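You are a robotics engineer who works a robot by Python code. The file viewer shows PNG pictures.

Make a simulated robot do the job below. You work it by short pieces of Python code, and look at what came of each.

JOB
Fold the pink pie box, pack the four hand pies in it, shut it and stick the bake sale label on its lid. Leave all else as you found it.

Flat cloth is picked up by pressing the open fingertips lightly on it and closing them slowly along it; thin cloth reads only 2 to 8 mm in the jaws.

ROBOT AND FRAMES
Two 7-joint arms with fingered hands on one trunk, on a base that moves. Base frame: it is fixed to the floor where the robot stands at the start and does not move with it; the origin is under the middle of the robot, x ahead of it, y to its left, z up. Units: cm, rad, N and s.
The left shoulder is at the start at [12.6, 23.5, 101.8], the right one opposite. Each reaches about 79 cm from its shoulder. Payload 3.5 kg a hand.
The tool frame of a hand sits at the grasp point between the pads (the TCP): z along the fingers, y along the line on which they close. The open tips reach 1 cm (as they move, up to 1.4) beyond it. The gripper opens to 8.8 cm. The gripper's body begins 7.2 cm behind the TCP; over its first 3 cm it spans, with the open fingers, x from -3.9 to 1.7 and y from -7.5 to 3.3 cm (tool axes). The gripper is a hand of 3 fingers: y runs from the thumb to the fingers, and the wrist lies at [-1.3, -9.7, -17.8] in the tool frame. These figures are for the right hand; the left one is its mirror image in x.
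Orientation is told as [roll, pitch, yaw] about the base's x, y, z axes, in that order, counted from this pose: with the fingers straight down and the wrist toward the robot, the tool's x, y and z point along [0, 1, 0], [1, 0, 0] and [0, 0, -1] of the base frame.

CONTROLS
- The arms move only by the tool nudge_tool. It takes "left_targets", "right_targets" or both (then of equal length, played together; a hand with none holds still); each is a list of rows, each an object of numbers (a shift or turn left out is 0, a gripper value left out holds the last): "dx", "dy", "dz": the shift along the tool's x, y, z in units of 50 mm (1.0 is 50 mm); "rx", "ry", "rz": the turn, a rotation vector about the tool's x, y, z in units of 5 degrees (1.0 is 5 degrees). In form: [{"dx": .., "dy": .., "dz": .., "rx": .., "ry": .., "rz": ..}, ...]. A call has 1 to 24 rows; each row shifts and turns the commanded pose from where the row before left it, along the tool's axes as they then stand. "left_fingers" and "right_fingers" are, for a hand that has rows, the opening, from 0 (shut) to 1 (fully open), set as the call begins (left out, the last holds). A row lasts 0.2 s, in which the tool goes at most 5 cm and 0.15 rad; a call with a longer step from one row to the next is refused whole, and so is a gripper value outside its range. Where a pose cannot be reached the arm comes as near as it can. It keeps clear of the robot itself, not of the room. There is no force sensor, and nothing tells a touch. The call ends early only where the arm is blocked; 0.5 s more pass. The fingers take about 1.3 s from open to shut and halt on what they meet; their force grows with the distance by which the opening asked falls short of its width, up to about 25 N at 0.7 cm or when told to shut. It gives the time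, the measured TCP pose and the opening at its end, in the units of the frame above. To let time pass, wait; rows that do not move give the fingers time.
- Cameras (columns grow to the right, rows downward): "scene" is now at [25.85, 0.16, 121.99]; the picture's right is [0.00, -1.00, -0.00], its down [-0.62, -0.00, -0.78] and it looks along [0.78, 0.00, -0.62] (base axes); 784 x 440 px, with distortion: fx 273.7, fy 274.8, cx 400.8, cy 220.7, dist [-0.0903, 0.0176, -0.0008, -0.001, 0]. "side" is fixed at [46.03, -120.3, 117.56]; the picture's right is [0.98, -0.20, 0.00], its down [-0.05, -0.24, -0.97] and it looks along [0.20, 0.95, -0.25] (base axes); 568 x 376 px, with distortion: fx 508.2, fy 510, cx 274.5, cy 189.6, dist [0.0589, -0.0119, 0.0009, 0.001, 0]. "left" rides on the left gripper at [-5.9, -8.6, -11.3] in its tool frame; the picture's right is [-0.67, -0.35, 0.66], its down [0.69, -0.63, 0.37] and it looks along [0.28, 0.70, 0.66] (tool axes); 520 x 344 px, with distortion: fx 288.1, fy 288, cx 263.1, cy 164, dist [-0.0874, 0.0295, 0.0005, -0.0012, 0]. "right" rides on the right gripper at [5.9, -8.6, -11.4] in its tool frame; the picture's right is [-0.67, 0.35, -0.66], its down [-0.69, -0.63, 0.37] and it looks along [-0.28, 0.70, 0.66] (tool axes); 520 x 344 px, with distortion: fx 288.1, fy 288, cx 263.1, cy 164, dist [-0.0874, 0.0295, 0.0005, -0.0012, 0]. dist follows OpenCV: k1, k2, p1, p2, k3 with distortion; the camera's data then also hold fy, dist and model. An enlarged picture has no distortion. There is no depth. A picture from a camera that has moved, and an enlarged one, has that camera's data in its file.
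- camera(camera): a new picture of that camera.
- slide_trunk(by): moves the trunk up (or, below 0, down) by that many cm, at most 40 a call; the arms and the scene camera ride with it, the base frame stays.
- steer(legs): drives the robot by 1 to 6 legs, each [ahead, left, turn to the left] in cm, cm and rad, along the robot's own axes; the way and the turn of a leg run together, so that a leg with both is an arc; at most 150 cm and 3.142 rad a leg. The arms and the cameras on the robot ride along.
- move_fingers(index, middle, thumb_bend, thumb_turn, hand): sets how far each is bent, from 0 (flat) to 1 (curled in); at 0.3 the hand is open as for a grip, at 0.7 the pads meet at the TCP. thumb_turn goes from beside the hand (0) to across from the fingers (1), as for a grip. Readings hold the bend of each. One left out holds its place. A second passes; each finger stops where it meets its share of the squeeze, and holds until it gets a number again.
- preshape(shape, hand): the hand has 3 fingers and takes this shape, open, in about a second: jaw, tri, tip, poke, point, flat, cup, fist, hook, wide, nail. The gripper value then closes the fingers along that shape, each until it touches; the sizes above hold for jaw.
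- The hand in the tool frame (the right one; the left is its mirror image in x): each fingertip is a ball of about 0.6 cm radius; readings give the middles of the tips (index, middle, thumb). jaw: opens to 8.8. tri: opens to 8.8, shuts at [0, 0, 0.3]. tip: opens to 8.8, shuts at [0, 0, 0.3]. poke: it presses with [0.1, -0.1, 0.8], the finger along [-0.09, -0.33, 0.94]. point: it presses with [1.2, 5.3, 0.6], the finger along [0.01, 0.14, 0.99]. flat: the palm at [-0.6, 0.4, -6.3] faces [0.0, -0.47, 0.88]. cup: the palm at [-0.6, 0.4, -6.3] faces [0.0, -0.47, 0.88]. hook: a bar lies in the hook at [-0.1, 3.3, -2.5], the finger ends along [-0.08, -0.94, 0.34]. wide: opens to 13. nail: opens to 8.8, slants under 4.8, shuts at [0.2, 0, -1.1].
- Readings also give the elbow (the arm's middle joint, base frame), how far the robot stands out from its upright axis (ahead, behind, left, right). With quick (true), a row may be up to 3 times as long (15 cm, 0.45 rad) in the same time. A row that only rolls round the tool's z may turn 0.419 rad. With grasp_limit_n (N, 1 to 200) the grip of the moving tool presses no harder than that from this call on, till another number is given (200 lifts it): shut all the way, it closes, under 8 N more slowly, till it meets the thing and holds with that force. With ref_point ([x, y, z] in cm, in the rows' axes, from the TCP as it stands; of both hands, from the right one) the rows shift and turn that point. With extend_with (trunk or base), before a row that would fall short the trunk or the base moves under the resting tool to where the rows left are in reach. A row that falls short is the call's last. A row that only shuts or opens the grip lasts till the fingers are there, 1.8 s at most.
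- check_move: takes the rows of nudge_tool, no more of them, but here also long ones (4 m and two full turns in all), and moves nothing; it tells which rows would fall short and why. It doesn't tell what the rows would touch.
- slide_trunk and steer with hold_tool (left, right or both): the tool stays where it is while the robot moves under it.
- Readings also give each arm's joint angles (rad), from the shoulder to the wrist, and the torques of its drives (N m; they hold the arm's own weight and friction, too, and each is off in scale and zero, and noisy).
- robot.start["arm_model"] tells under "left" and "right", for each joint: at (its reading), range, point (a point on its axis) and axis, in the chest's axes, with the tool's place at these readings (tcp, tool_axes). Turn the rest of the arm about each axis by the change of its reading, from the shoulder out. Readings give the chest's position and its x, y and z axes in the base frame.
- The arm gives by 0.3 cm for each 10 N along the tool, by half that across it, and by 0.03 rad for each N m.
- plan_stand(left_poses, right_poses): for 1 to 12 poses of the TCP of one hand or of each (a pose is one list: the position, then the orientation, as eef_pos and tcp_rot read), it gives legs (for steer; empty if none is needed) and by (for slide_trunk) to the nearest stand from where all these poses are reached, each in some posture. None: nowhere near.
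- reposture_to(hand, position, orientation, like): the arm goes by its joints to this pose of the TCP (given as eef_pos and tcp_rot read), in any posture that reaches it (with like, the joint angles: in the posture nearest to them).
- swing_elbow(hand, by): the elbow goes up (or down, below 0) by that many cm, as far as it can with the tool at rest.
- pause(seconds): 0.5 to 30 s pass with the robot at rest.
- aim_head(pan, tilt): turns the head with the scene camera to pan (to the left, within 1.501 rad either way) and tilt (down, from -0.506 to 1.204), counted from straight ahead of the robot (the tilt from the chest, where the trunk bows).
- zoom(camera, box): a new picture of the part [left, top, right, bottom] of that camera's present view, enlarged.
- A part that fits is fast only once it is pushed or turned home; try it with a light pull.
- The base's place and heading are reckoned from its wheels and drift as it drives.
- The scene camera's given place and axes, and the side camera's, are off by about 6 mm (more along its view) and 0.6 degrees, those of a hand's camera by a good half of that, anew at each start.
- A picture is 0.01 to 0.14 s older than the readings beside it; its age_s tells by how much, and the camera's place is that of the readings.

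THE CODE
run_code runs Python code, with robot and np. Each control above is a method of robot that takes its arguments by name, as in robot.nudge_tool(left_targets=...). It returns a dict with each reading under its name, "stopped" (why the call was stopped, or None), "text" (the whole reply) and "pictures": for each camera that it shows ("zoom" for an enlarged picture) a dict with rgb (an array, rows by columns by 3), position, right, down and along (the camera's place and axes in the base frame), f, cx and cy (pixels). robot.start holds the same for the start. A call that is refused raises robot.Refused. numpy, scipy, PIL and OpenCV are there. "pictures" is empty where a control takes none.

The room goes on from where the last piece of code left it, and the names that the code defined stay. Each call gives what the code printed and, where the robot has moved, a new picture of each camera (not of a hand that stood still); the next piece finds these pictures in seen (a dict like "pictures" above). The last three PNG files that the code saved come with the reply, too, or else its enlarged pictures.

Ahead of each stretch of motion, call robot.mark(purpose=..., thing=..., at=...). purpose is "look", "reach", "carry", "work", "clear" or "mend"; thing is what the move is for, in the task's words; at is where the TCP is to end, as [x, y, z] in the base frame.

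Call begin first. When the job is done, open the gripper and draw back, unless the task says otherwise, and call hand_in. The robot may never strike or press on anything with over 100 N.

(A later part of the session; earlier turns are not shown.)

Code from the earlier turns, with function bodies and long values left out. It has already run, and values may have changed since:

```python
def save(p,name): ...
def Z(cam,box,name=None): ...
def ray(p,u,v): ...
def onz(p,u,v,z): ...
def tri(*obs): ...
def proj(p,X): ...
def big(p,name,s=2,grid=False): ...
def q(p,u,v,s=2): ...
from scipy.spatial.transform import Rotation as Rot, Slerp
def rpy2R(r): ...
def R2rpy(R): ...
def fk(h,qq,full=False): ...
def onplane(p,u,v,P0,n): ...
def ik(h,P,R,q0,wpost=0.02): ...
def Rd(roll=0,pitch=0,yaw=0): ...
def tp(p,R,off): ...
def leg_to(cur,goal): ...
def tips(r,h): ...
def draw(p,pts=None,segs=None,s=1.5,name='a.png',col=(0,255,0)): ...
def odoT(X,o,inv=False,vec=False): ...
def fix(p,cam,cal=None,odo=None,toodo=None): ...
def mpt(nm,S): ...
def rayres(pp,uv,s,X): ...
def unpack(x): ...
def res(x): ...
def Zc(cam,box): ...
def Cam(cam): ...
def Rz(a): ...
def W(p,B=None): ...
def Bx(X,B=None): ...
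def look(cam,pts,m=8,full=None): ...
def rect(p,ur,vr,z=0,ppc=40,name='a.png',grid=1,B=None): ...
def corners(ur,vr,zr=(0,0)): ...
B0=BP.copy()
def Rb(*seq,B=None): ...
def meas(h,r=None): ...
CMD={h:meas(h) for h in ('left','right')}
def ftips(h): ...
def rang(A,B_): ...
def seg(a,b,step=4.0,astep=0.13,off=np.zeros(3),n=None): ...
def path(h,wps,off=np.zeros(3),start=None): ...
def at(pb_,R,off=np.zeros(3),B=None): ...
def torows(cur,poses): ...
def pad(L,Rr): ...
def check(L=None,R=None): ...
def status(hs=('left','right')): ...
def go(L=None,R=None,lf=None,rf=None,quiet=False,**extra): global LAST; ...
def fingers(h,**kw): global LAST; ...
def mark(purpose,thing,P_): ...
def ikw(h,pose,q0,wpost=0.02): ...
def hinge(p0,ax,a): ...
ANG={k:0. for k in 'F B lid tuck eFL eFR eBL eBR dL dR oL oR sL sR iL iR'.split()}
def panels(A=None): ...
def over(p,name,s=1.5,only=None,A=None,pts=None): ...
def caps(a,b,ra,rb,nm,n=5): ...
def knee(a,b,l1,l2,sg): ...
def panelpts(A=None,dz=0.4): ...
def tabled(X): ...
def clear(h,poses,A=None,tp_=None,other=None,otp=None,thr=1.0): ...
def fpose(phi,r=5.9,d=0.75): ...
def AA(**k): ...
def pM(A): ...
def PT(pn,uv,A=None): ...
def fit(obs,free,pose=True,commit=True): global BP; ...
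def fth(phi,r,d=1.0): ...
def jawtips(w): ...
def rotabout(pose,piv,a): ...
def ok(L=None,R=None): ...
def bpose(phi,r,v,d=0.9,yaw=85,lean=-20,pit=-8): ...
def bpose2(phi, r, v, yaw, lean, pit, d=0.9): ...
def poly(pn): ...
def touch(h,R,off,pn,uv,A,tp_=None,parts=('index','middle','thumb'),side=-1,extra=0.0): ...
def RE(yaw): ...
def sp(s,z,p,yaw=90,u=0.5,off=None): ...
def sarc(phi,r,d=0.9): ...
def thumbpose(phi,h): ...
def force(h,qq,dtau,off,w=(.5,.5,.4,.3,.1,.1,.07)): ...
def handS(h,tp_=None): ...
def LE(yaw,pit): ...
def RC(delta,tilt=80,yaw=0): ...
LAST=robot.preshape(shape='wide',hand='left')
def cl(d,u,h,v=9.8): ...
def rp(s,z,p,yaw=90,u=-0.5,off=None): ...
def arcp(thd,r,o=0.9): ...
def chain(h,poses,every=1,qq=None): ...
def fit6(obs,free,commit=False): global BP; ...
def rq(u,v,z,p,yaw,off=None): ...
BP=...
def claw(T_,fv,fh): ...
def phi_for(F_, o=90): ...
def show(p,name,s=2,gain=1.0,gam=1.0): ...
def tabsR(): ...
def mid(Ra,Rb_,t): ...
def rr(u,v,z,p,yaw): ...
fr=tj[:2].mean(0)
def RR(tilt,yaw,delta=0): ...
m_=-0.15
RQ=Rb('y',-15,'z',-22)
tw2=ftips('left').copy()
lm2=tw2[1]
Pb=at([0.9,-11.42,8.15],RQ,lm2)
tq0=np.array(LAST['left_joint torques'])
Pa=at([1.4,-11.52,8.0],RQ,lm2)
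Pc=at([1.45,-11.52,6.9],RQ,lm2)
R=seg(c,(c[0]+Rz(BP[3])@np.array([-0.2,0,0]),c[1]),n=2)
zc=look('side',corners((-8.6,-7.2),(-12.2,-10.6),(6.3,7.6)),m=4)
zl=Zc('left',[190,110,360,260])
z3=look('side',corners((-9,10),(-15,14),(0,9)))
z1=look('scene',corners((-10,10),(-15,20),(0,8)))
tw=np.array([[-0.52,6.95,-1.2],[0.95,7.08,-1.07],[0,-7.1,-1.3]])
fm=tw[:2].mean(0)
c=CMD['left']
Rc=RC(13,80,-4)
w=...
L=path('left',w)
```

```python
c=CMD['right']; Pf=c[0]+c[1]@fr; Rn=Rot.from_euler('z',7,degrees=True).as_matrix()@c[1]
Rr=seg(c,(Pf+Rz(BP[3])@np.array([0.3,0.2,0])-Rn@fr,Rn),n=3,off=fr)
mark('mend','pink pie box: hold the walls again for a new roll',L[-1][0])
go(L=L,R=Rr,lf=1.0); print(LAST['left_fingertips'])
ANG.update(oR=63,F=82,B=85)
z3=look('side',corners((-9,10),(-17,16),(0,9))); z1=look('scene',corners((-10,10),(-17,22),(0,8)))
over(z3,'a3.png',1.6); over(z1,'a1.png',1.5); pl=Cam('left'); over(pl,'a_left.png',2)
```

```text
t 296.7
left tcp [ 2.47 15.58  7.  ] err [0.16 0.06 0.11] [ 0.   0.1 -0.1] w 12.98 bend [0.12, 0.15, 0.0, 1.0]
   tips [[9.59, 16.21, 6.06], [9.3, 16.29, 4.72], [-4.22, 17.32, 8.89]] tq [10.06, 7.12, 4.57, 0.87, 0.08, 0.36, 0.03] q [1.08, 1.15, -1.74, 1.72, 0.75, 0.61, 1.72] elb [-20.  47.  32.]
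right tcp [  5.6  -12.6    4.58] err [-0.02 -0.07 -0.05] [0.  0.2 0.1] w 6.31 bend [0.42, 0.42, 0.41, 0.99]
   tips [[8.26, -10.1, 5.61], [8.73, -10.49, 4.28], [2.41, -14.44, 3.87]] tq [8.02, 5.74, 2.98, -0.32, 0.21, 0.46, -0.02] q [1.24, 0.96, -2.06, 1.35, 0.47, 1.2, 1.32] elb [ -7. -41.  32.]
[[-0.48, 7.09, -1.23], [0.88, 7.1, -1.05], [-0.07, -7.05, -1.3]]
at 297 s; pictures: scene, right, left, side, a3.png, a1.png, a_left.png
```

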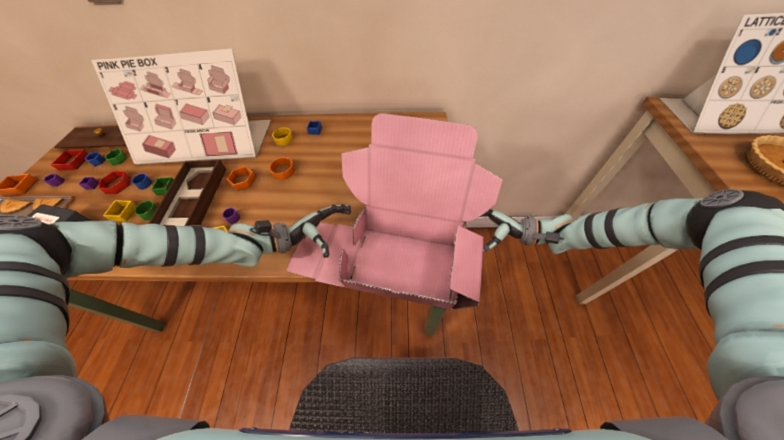

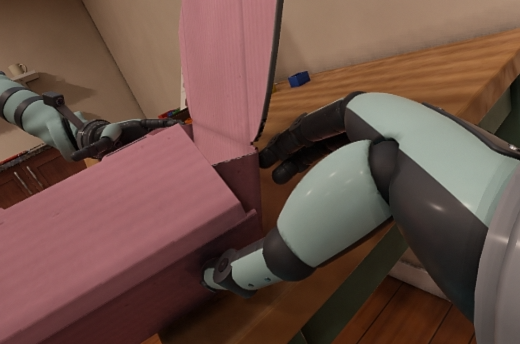

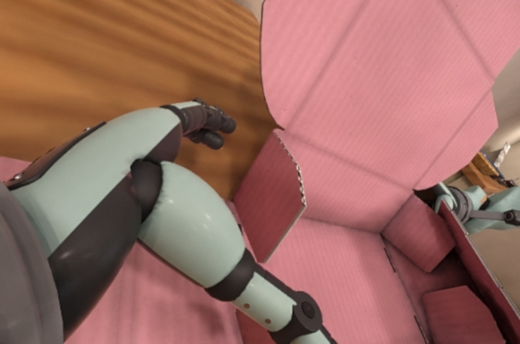

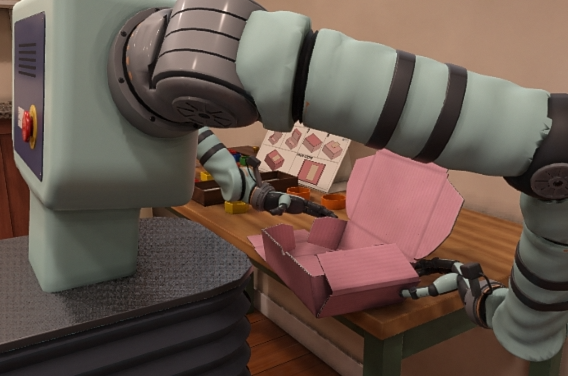

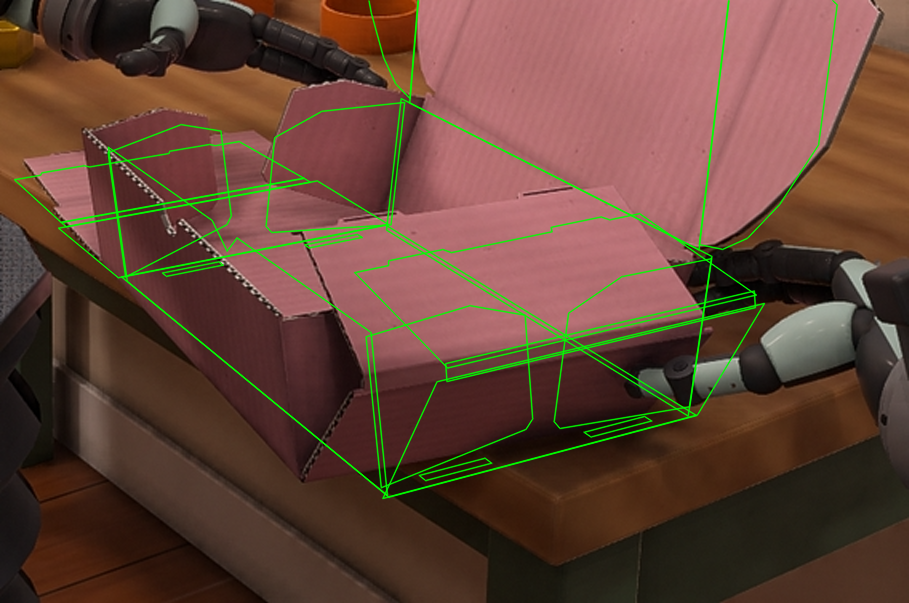

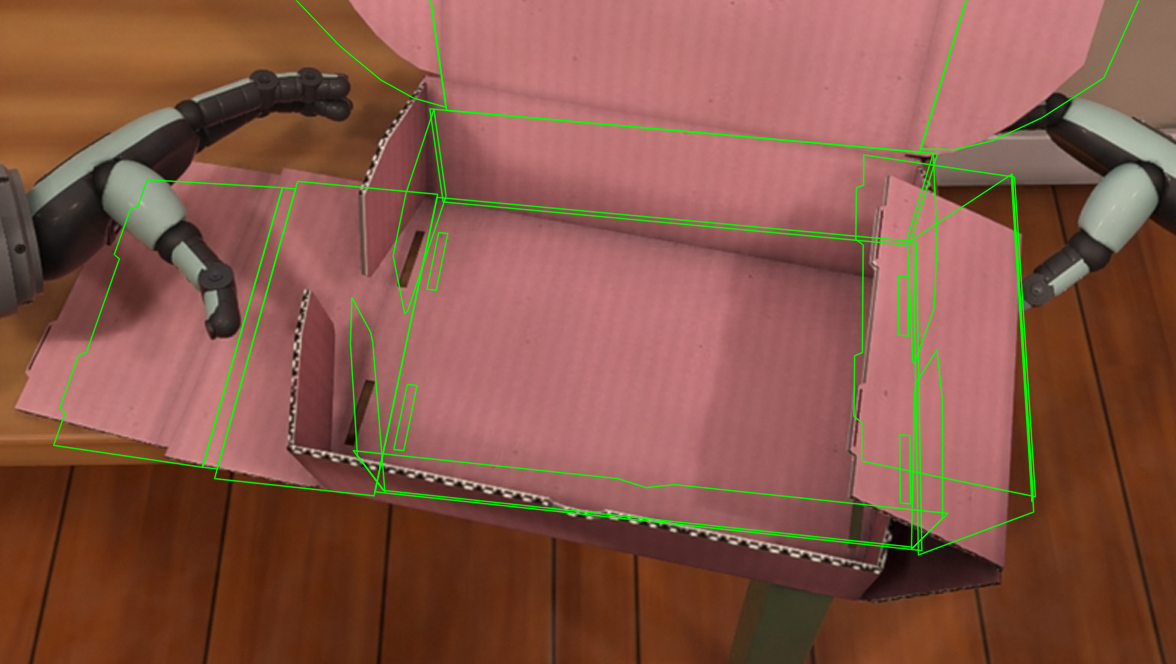

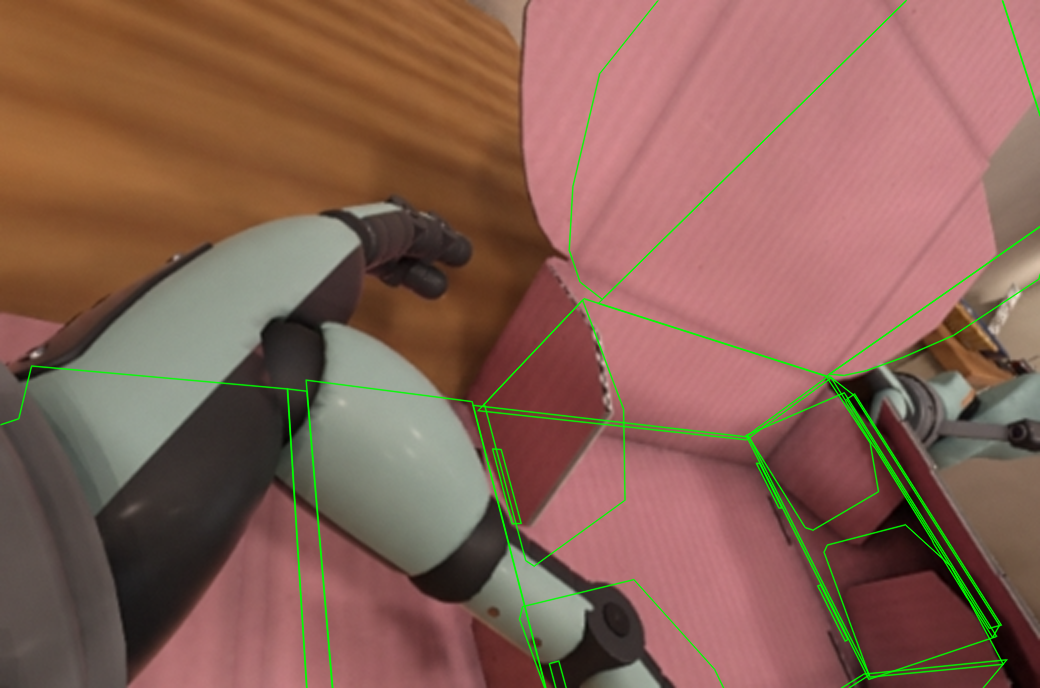

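```python
ANG.update(oR=52,sR=30,iR=62,F=77,B=68)
obs=[(z3,1.6,[('oR',(-7.8,-18.95,m_),(358,394)),('oR',(7.8,-18.95,m_),(710,330)),('iR',(-7.08,-26.5,-0.3),(303,231)),('iR',(7.08,-26.5,-0.3),(612,186)),('F',(-14.75,11.5,m_),(86,131)),('F',(-14.75,-11.5,m_),(283,318)),('B',(14.72,11.5,m_),(425,97)),('base',(-7.8,-11.82,m_),(303,478)),('eBL',(12.97,18.7,m_),(265,173)) if False else ('base',(7.47,11.3),(392,212))]),
     (z1,1.5,[('F',(-14.75,11.5,m_),(292,446)),('F',(-14.75,-11.5,m_),(879,567)),('B',(14.72,11.5,m_),(428,77)),('B',(14.72,-11.5,m_),(932,158)),('oR',(-7.8,-18.95,m_),(999,582)),('oL',(-7.8,18.95),(165,456)),('oL',(7.8,18.95),(283,170)),('iL',(-7.08,26.5),(16,409)),('base',(2.47,11.15),(402,286)),('base',(5.62,11.15),(419,231)),('base',(-2.47,11.15),(369,381)),('eBL',(12.97,18.7,m_),(362,190)),('eFL',(-12.97,18.7,m_),(306,291)),('iR',(7.08,-26.5,-0.3),(890,177)),('iR',(-7.08,-26.5,-0.3),(853,498))])]
fit(obs,['F','B','oR','iR','eBL','eFL']); status()
over(pl,'a_left.png',2)
tw=ftips('left').copy(); fm=tw[:2].mean(0); tl=tw[2]; tj=ftips('right').copy(); fr=tj[:2].mean(0); tmid=tj[1]; th=tj[2]
CMD['left']=meas('left'); CMD['right']=meas('right')
Pl=at([8.95+2.8,10.1,5.1],RC(15,80,-2),fm)
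L=path('left',[(at([12,13.5,5.1],RC(15,80,0),fm),1.5),(Pl,1.5)],off=fm); print(len(L),Bx(Pl[0]+tw@Pl[1].T).round(2).tolist()); clear('left',L,thr=0.9)
R0_=CMD['right'][1]; Rp=Rb('y',-25,'z',68)
w=[(at([11,-14,5],R0_,fr),1.3),(at([9.5,-20,5],mid(R0_,Rp,0.12),fr),3.5),(at([0,-21.5,6],mid(R0_,Rp,0.45),fr),4.5),(at([-11.5,-18,7.5],mid(R0_,Rp,0.85),fr),4.5),(rq(-12,-4,6.5,25,68),4.5),(rq(-10.8,3.2,5,25,68),3.5)]
R=path('right',w,off=fr); R2=path('right',[(rq(-8.3+2.8,3.2,5,25,68),0.9)],start=R[-1],off=tmid)
print(len(R),len(R2)); clear('right',R,thr=1.0); chain('right',R+R2,4); ok(L,R+R2)
```

```text
pose in T [-13.82 -12.81   0.  ] rot -12.8 {'F': 82.0, 'B': 68.6, 'oR': 54.6, 'iR': 68.6, 'eBL': 84.3, 'eFL': 73.9} res [0.17 0.07 0.11 0.15 0.07 0.02 0.2  0.28 0.87 0.03 0.03 0.07 0.55 0.18 0.14 0.2  0.1  0.08 0.15 0.17 0.07 0.09 0.12 0.14]
left tcp [ 2.16 14.22  7.  ] err [0.16 0.07 0.11] [ 0.   0.1 -0.1] w 12.98 bend [0.12, 0.15, 0.0, 1.0]
   tips [[9.18, 15.55, 6.06], [8.88, 15.6, 4.72], [-4.68, 15.3, 8.89]] tq [10.06, 7.12, 4.57, 0.87, 0.08, 0.36, 0.03] q [1.08, 1.15, -1.74, 1.72, 0.75, 0.61, 1.72] elb [-24.  43.  32.]
right tcp [  8.06 -13.51   4.58] err [-0.01 -0.07 -0.05] [0.  0.2 0.1] w 6.31 bend [0.42, 0.42, 0.41, 0.99]
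   tips [[10.46, -10.76, 5.61], [10.97, -11.1, 4.28], [5.07, -15.65, 3.87]] tq [8.02, 5.74, 2.98, -0.32, 0.21, 0.46, -0.02] q [1.24, 0.96, -2.06, 1.35, 0.47, 1.2, 1.32] elb [ -1. -43.  32.]
6 [[11.92, 10.06, 5.76], [11.58, 10.14, 4.44], [-1.82, 10.68, 9.04]]
  left 4 {'index/dL': 0.62}
  left 5 {'index/dL': 0.13, 'index/eBL': 0.71}
20 6
  right 0 {'index/eBR': 0.19}
0 [ 1.23  0.97 -2.07  1.32  0.45  1.23  1.33] 0.0 0.0
4 [ 1.21  1.14 -2.1   1.36  0.31  1.31  1.19] 0.0 0.0
8 [ 1.17  1.47 -2.06  1.91  0.44  0.84  0.76] 0.0 0.0
12 [ 0.79  1.63 -1.85  2.48  1.41  0.48 -0.75] 0.0 0.0
16 [ 1.6   0.49 -2.54  2.48  1.9   1.75 -1.51] 0.01 0.0
20 [ 1.66  0.35 -2.37  2.3   2.18  1.59 -1.37] 0.0 0.0
24 [ 1.71  0.41 -2.39  2.24  2.2   1.44 -1.23] 0.0 0.0
25 [ 1.72  0.43 -2.4   2.22  2.2   1.41 -1.2 ] 0.0 0.0
check n=26: right hand would fall short: row 18 (row 18: the arm would meet the robot's body; short by 1.0 cm and 0.0 rad; another posture of the arm reaches the last pose; with extend_with the robot looks for a place from which the rows are in reach)
at 297 s; pictures: scene, side, a_left.png
```

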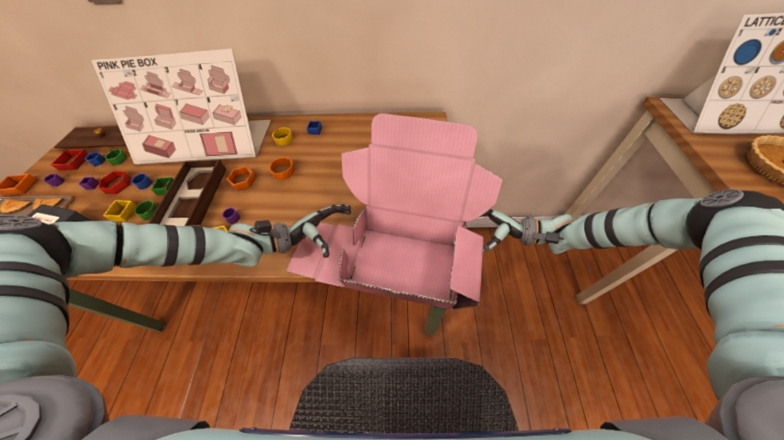

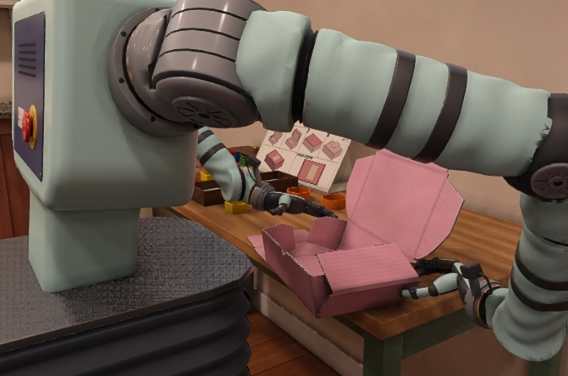

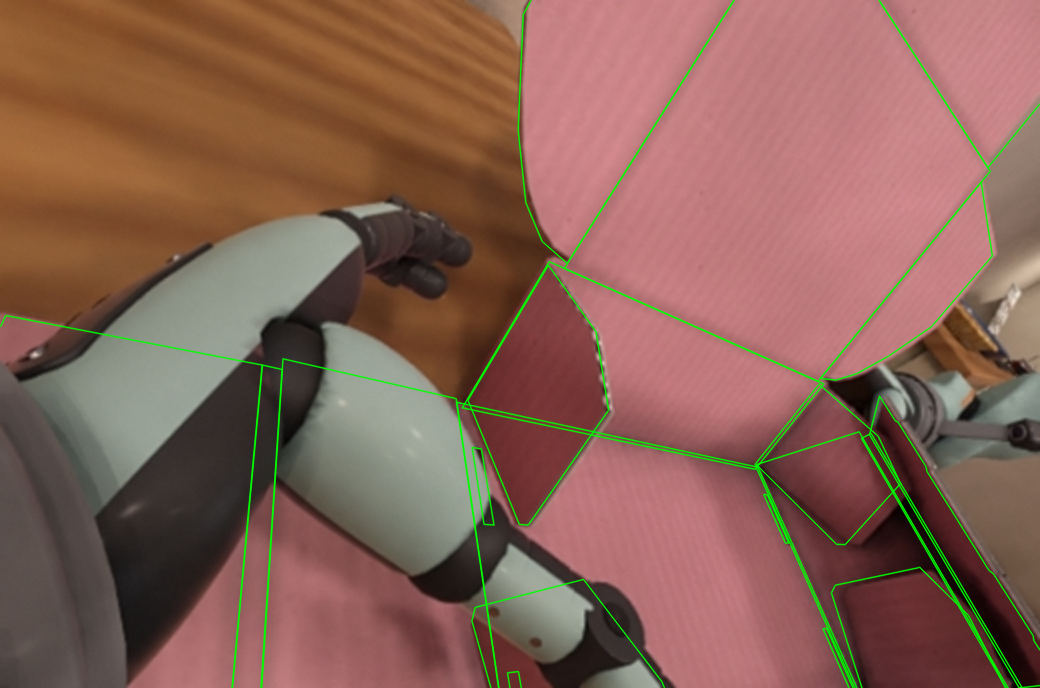

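```python
for pp,yw,vp in ((25,80,3.0),(15,80,3.0),(35,84,3.0)):
    Rp=Rb('y',-pp,'z',yw)
    w=[(at([11,-14,5],R0_,fr),1.3),(at([9.5,-20,5],mid(R0_,Rp,0.12),fr),3.5),(at([0,-21,6],mid(R0_,Rp,0.45),fr),4.5),(at([-10.6,-17.5,7.5],mid(R0_,Rp,0.85),fr),4.5),(rq(-10.6,-4,6.5,pp,yw),4.5),(rq(-9.9,vp,5,pp,yw),3.5)]
    R=path('right',w,off=fr); R2=path('right',[(rq(-8.3+2.8,vp,5,pp,yw),0.9)],start=R[-1],off=tmid)
    print(pp,yw,len(R),len(R2)); clear('right',R,thr=0.8); clear('right',[rq(-8.3,vp,5,pp,yw)],A=AA(F=91.5),thr=0.8); ok(L,R+R2)
```

```text
25 80 20 5
  right 0 {'index/eBR': 0.19}
  right 19 {'middle/F': 0.73}
  right 0 {'middle/F': 0.3, 'flange/iR': 0.7}
check n=25: every row is in reach
15 80 20 5
  right 0 {'index/eBR': 0.19}
  right 19 {'middle/F': 0.67}
  right 0 {'middle/F': 0.25}
check n=25: every row is in reach
35 84 20 5
  right 0 {'index/eBR': 0.19}
  right 19 {'flange/eFR': 0.14, 'flange/iR': 0.23, 'middle/F': 0.73}
  right 0 {'flange/iR': -0.73, 'flange/eFR': -0.25, 'palm/iR': 0.07, 'wrist/iR': 0.29, 'middle/F': 0.32}
check n=25: every row is in reach
at 297 s; pictures: scene, side
```

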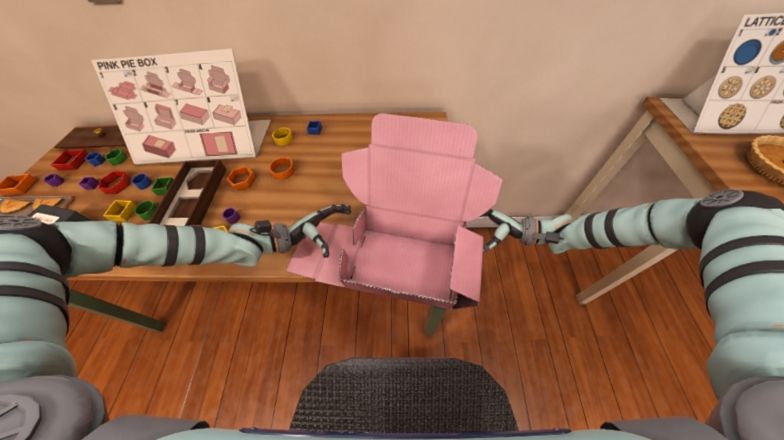

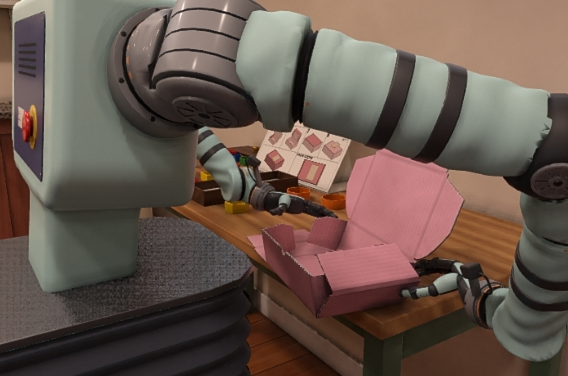

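```python
pp,yw,vp=18,78,3.0; Rp=Rb('y',-pp,'z',yw)
Pl=at([8.9+2.8,10.1,4.9],RC(15,80,-2),fm)
L=path('left',[(at([12.1,13.5,4.8],RC(15,80,0),fm),2.0),(Pl,1.8)],off=fm)
w=[(at([11.1,-14,5],R0_,fr),1.6),(at([9.5,-20,5],mid(R0_,Rp,0.12),fr),3.5),(at([0,-21,6],mid(R0_,Rp,0.45),fr),4.5),(at([-10.6,-17.5,7.5],mid(R0_,Rp,0.85),fr),4.5),(rq(-10.6,-4,6.5,pp,yw),4.5),(rq(-9.9,vp,5,pp,yw),3.5)]
R=[CMD['right']]*(len(L)-1)+path('right',w,off=fr); R2=path('right',[(rq(-8.3+2.8,vp,5,pp,yw),0.9)],start=R[-1],off=tmid)
print(len(L),len(R),len(R2))
if ok(L,R+R2):
    mark('mend','pink pie box: push it back from the table edge',R2[-1][0])
    go(L=L,R=R+R2)
    BP=BP+np.r_[Rz(BP[3])@np.array([2.8,0,0]),0]; ANG.update(F=91.5,B=86,oR=52,eFR=88,eBR=82)
    status()
    pl=Cam('left'); over(pl,'a_left.png',2)
    z1=look('scene',corners((-9,12),(-20,22),(0,10))); over(z1,'a1.png',1.5)
    z3=look('side',corners((-9,12),(-20,14),(0,12))); over(z3,'a3.png',1.6)
```

```text
4 22 5
check n=27: every row is in reach
t 304.3
left tcp [4.62 9.31 6.83] err [-0.19  0.13  0.09] [-0.  -0.3  0.3] w 12.96 bend [0.12, 0.15, 0.0, 1.0]
   tips [[11.72, 10.34, 5.74], [11.34, 10.3, 4.36], [-2.09, 10.79, 8.91]] tq [10.28, 4.74, 3.81, 1.44, -0.25, 0.33, 0.04] q [1.15, 1.02, -1.75, 1.66, 0.76, 0.53, 1.81] elb [-20.  41.  31.]
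right tcp [-7.07 -0.3   4.19] err [0.02 0.03 0.02] [-0.2 -0.2  0.2] w 6.36 bend [0.42, 0.42, 0.41, 0.99]
   tips [[-6.9, 3.42, 4.89], [-5.48, 2.95, 4.92], [-7.77, -3.72, 2.82]] tq [4.21, 1.41, 4.02, 3.73, -0.4, 0.26, 0.08] q [0.4, 0.63, -0.88, 2.22, 0.84, -1.01, 0.32] elb [-15. -43.  13.]
left tcp [1.82 9.31 6.83] err [-0.19  0.13  0.09] [-0.  -0.3  0.3] w 12.96 bend [0.12, 0.15, 0.0, 1.0]
   tips [[8.92, 10.34, 5.74], [8.54, 10.3, 4.36], [-4.89, 10.79, 8.91]] tq [10.28, 4.74, 3.81, 1.44, -0.25, 0.33, 0.04] q [1.15, 1.02, -1.75, 1.66, 0.76, 0.53, 1.81] elb [-23.  41.  31.]
right tcp [-9.87 -0.3   4.19] err [0.02 0.03 0.02] [-0.2 -0.2  0.2] w 6.36 bend [0.42, 0.42, 0.41, 0.99]
   tips [[-9.7, 3.42, 4.89], [-8.28, 2.95, 4.92], [-10.57, -3.72, 2.82]] tq [4.21, 1.41, 4.02, 3.73, -0.4, 0.26, 0.08] q [0.4, 0.63, -0.88, 2.22, 0.84, -1.01, 0.32] elb [-18. -43.  13.]
at 304 s; pictures: scene, right, left, side, a_left.png, a1.png, a3.png
```

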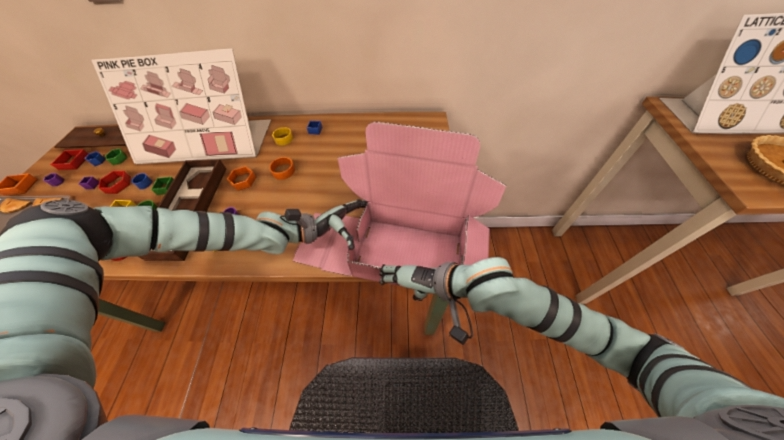

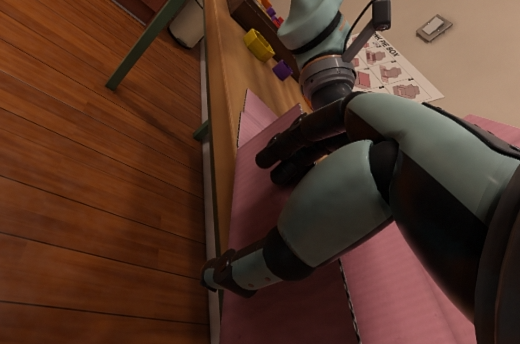

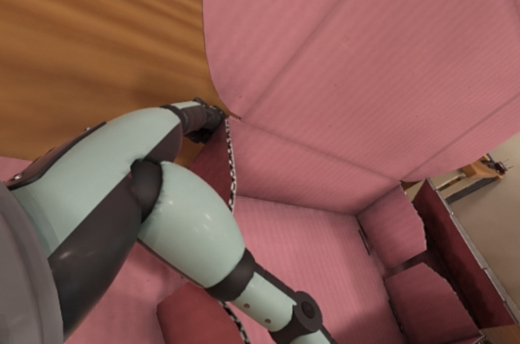

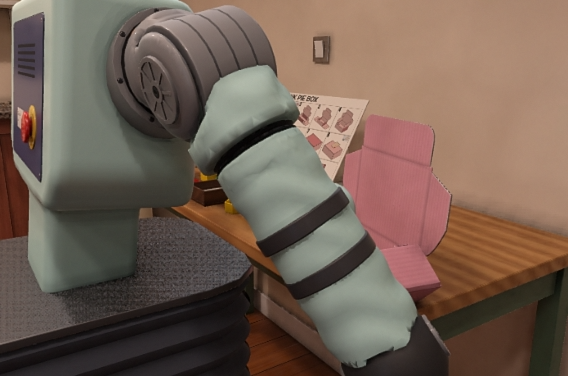

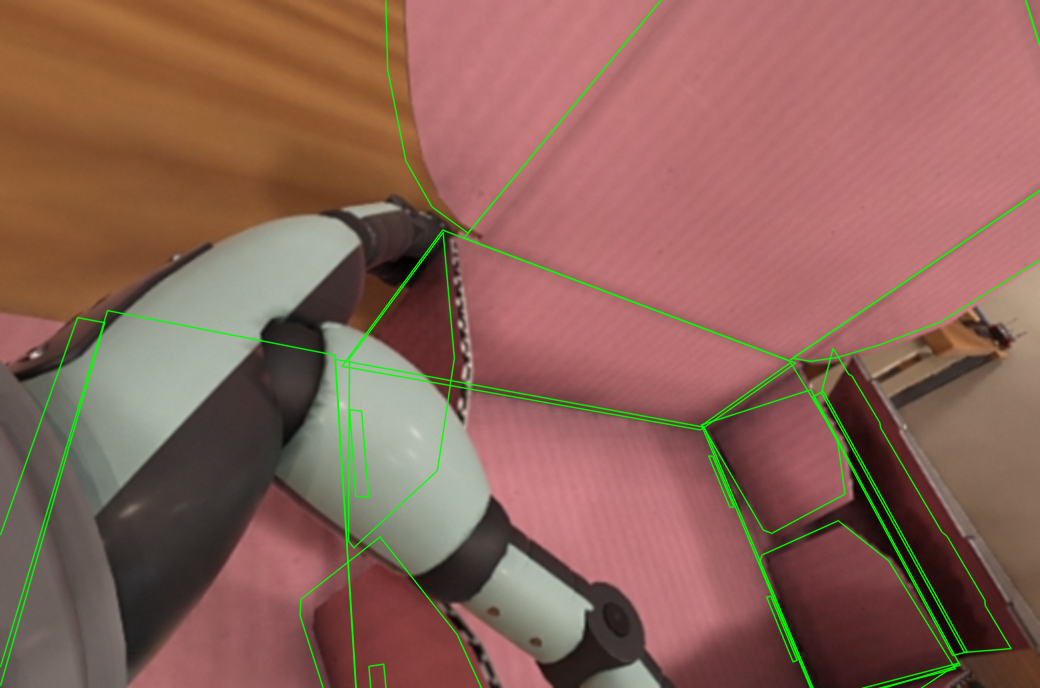

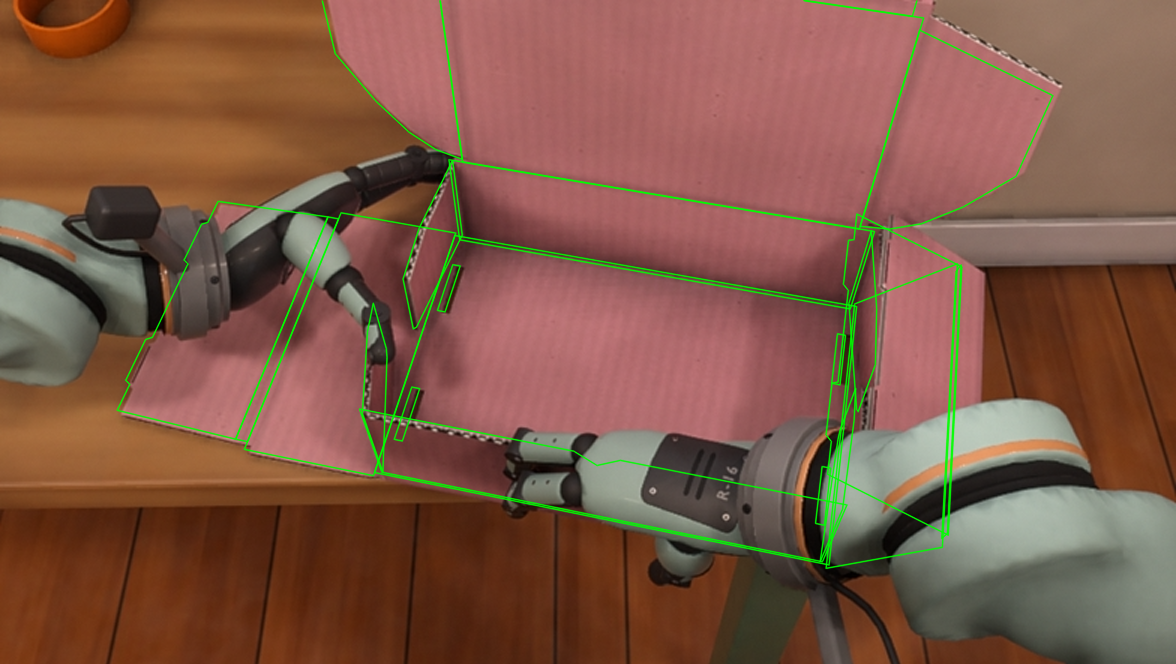

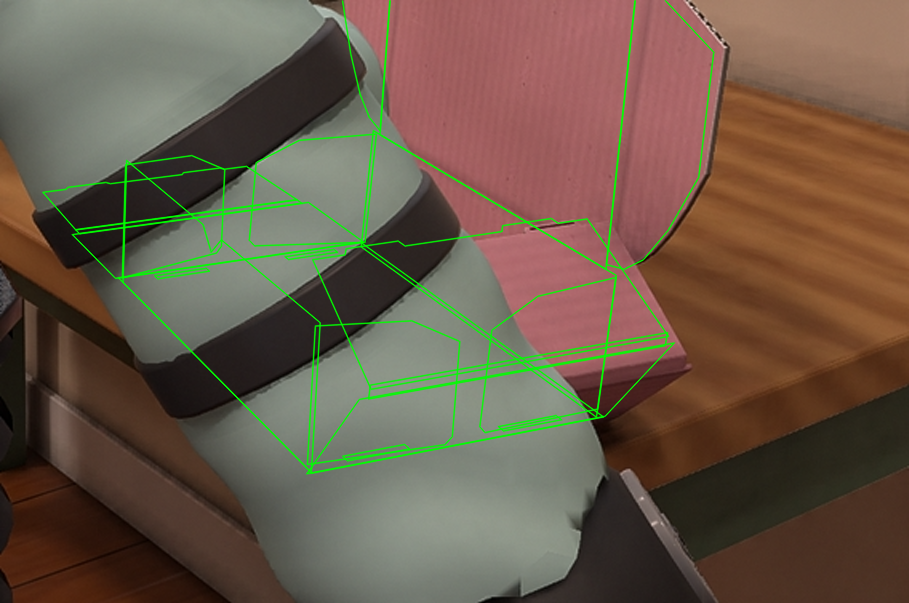

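```python
import inspect
print(ANG); print(BP); print(B0)
status()
ps=Cam('scene'); pside=Cam('side'); pl=Cam('left'); pr=Cam('right')
over(ps,'a.png',2); show(pl,'b.png',2); show(pr,'c.png',2)
```

```text
save (p, name)
Z (cam, box, name=None)
ray (p, u, v)
onz (p, u, v, z)
tri (*obs)
proj (p, X)
big (p, name, s=2, grid=False)
q (p, u, v, s=2)
least_squares (fun, x0, jac='2-point', bounds=(-inf, inf), method='trf', ftol=1e-08, xtol=1e-08, gtol=1e-08, x_scale=None, loss='linear', f_scale=1.0, diff_step=None, tr_solver=None, tr_options=None, jac_sparsity=None, max_nfev=None, verbose=0, args=(), kwargs=None, callback=None, workers=None)
rpy2R (r)
R2rpy (R)
fk (h, qq, full=False)
onplane (p, u, v, P0, n)
ik (h, P, R, q0, wpost=0.02)
Rd (roll=0, pitch=0, yaw=0)
tp (p, R, off)
leg_to (cur, goal)
tips (r, h)
draw (p, pts=None, segs=None, s=1.5, name='a.png', col=(0, 255, 0))
odoT (X, o, inv=False, vec=False)
fix (p, cam, cal=None, odo=None, toodo=None)
mpt (nm, S)
rayres (pp, uv, s, X)
unpack (x)
res (x)
Zc (cam, box)
Cam (cam)
Rz (a)
W (p, B=None)
Bx (X, B=None)
look (cam, pts, m=8, full=None)
rect (p, ur, vr, z=0, ppc=40, name='a.png', grid=1, B=None)
corners (ur, vr, zr=(0, 0))
Rb (*seq, B=None)
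meas (h, r=None)
ftips (h)
rang (A, B_)
seg (a, b, step=4.0, astep=0.13, off=array([0., 0., 0.]), n=None)
path (h, wps, off=array([0., 0., 0.]), start=None)
at (pb_, R, off=array([0., 0., 0.]), B=None)
torows (cur, poses)
pad (L, Rr)
check (L=None, R=None)
status (hs=('left', 'right'))
go (L=None, R=None, lf=None, rf=None, quiet=False, **extra)
fingers (h, **kw)
mark (purpose, thing, P_)
ikw (h, pose, q0, wpost=0.02)
arcp (thd, r, o=0.9)
hinge (p0, ax, a)
panels (A=None)
over (p, name, s=1.5, only=None, A=None, pts=None)
caps (a, b, ra, rb, nm, n=5)
knee (a, b, l1, l2, sg)
handS (h, tp_=None)
panelpts (A=None, dz=0.4)
tabled (X)
clear (h, poses, A=None, tp_=None, other=None, otp=None, thr=1.0)
fpose (phi, r=5.9, d=0.75)
AA (**k)
pM (A)
PT (pn, uv, A=None)
fit (obs, free, pose=True, commit=True)
fth (phi, r, d=1.0)
jawtips (w)
rr (u, v, z, p, yaw)
rotabout (pose, piv, a)
ok (L=None, R=None)
bpose (phi, r, v, d=0.9, yaw=85, lean=-20, pit=-8)
bpose2 (phi, r, v, yaw, lean, pit, d=0.9)
poly (pn)
touch (h, R, off, pn, uv, A, tp_=None, parts=('index', 'middle', 'thumb'), side=-1, extra=0.0)
RE (yaw)
sp (s, z, p, yaw=90, u=0.5, off=None)
sarc (phi, r, d=0.9)
thumbpose (phi, h)
force (h, qq, dtau, off, w=(0.5, 0.5, 0.4, 0.3, 0.1, 0.1, 0.07))
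_handS (h, tp_=None)
LE (yaw, pit)
RC (delta, tilt=80, yaw=0)
cl (d, u, h, v=9.8)
rp (s, z, p, yaw=90, u=-0.5, off=None)
chain (h, poses, every=1, qq=None)
fit6 (obs, free, commit=False)
rq (u, v, z, p, yaw, off=None)
phi_for (F_, o=90)
show (p, name, s=2, gain=1.0, gam=1.0)
tabsR ()
mid (Ra, Rb_, t)
RR (tilt, yaw, delta=0)
{'F': 91.5, 'B': 86, 'lid': np.float64(1.881124552832111), 'tuck': 0.0, 'eFL': np.float64(73.86192555587188), 'eFR': 88, 'eBL': np.float64(84.31364957503921), 'eBR': 82, 'dL': np.float64(-3.2282133279290006), 'dR': np.float64(4.8650431567053), 'oL': 0.0, 'oR': 52, 'sL': 0.0, 'sR': 30, 'iL': 0.0, 'iR': np.float64(68.56599984146015)}
[ 75.589 -39.003  78.19    0.156]
[ 80.926 -22.425  78.19    0.379]
left tcp [1.82 9.31 6.83] err [-0.19  0.13  0.09] [-0.  -0.3  0.3] w 12.96 bend [0.12, 0.15, 0.0, 1.0]
   tips [[8.92, 10.34, 5.74], [8.54, 10.3, 4.36], [-4.89, 10.79, 8.91]] tq [10.28, 4.74, 3.81, 1.44, -0.25, 0.33, 0.04] q [1.15, 1.02, -1.75, 1.66, 0.76, 0.53, 1.81] elb [-23.  41.  31.]
right tcp [-9.87 -0.3   4.19] err [0.02 0.03 0.02] [-0.2 -0.2  0.2] w 6.36 bend [0.42, 0.42, 0.41, 0.99]
   tips [[-9.7, 3.42, 4.89], [-8.28, 2.95, 4.92], [-10.57, -3.72, 2.82]] tq [4.21, 1.41, 4.02, 3.73, -0.4, 0.26, 0.08] q [0.4, 0.63, -0.88, 2.22, 0.84, -1.01, 0.32] elb [-18. -43.  13.]
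at 304 s; pictures: a.png, b.png, c.png
```

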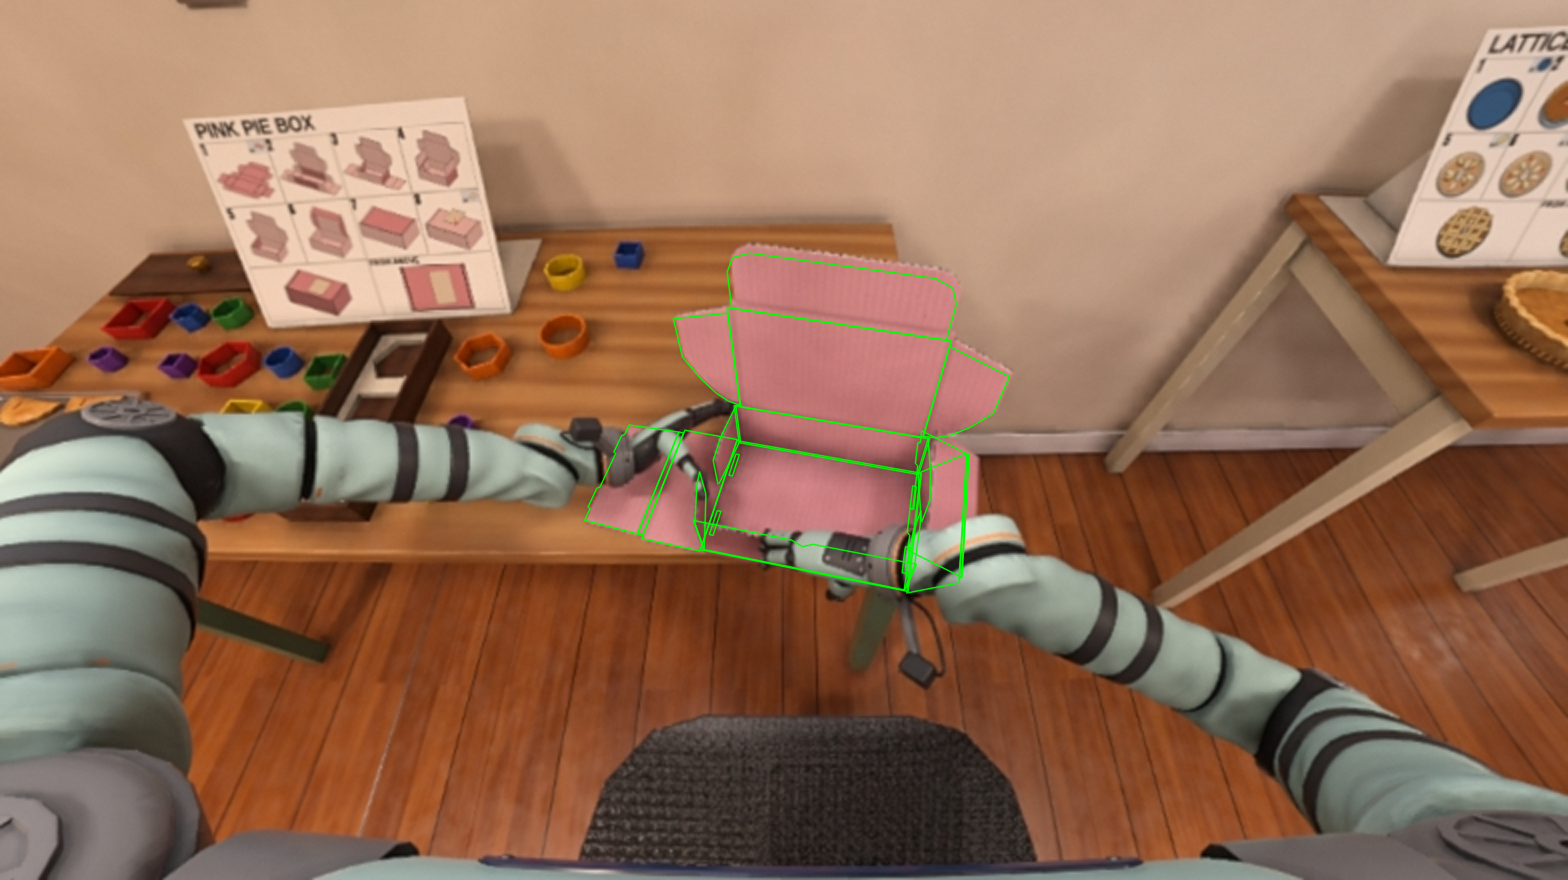

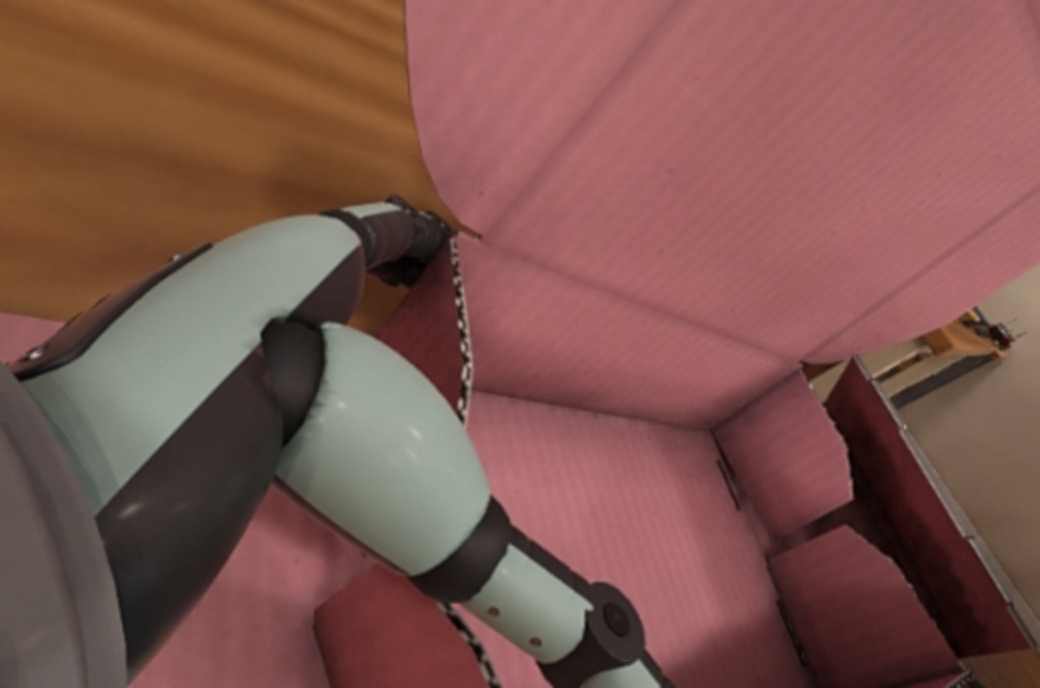

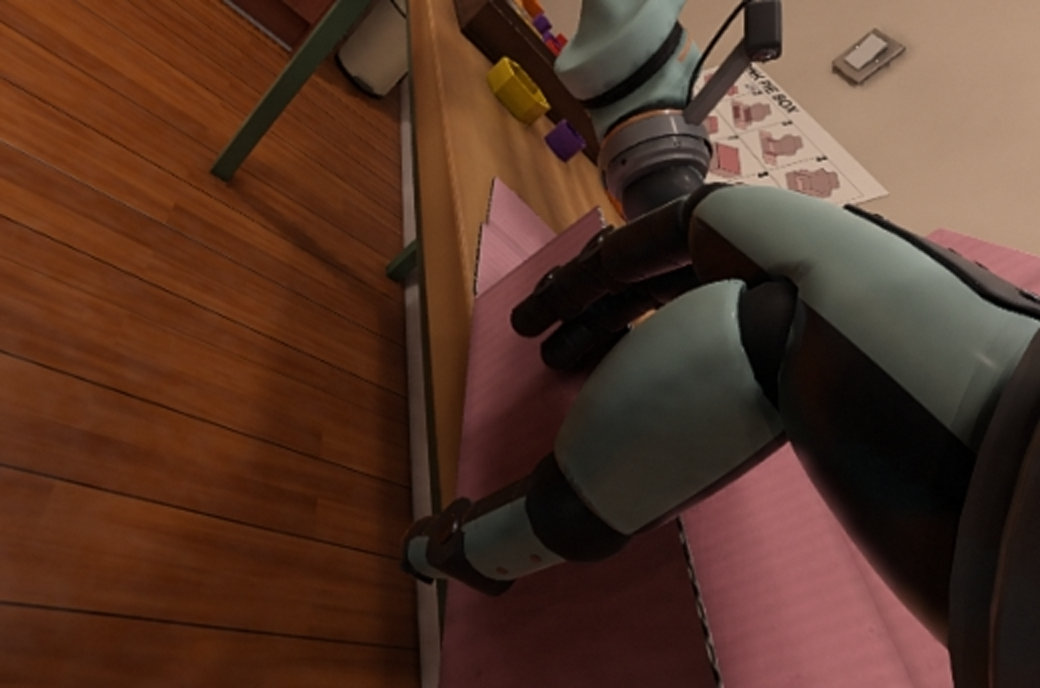

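```python
za=look('scene',corners((-9,0),(8,15),(0,9)),m=6); over(za,'a.png',1.3,only=['eFL','F'],pts=tips(LAST,'left'))
zb=look('side',corners((-9,0),(8,15),(0,10)),m=10); over(zb,'b.png',1.6,only=['eFL','F'],pts=tips(LAST,'left'))
over(pl,'c.png',2,pts=tips(LAST,'left'))
```

```text
at 304 s; pictures: a.png, b.png, c.png
```

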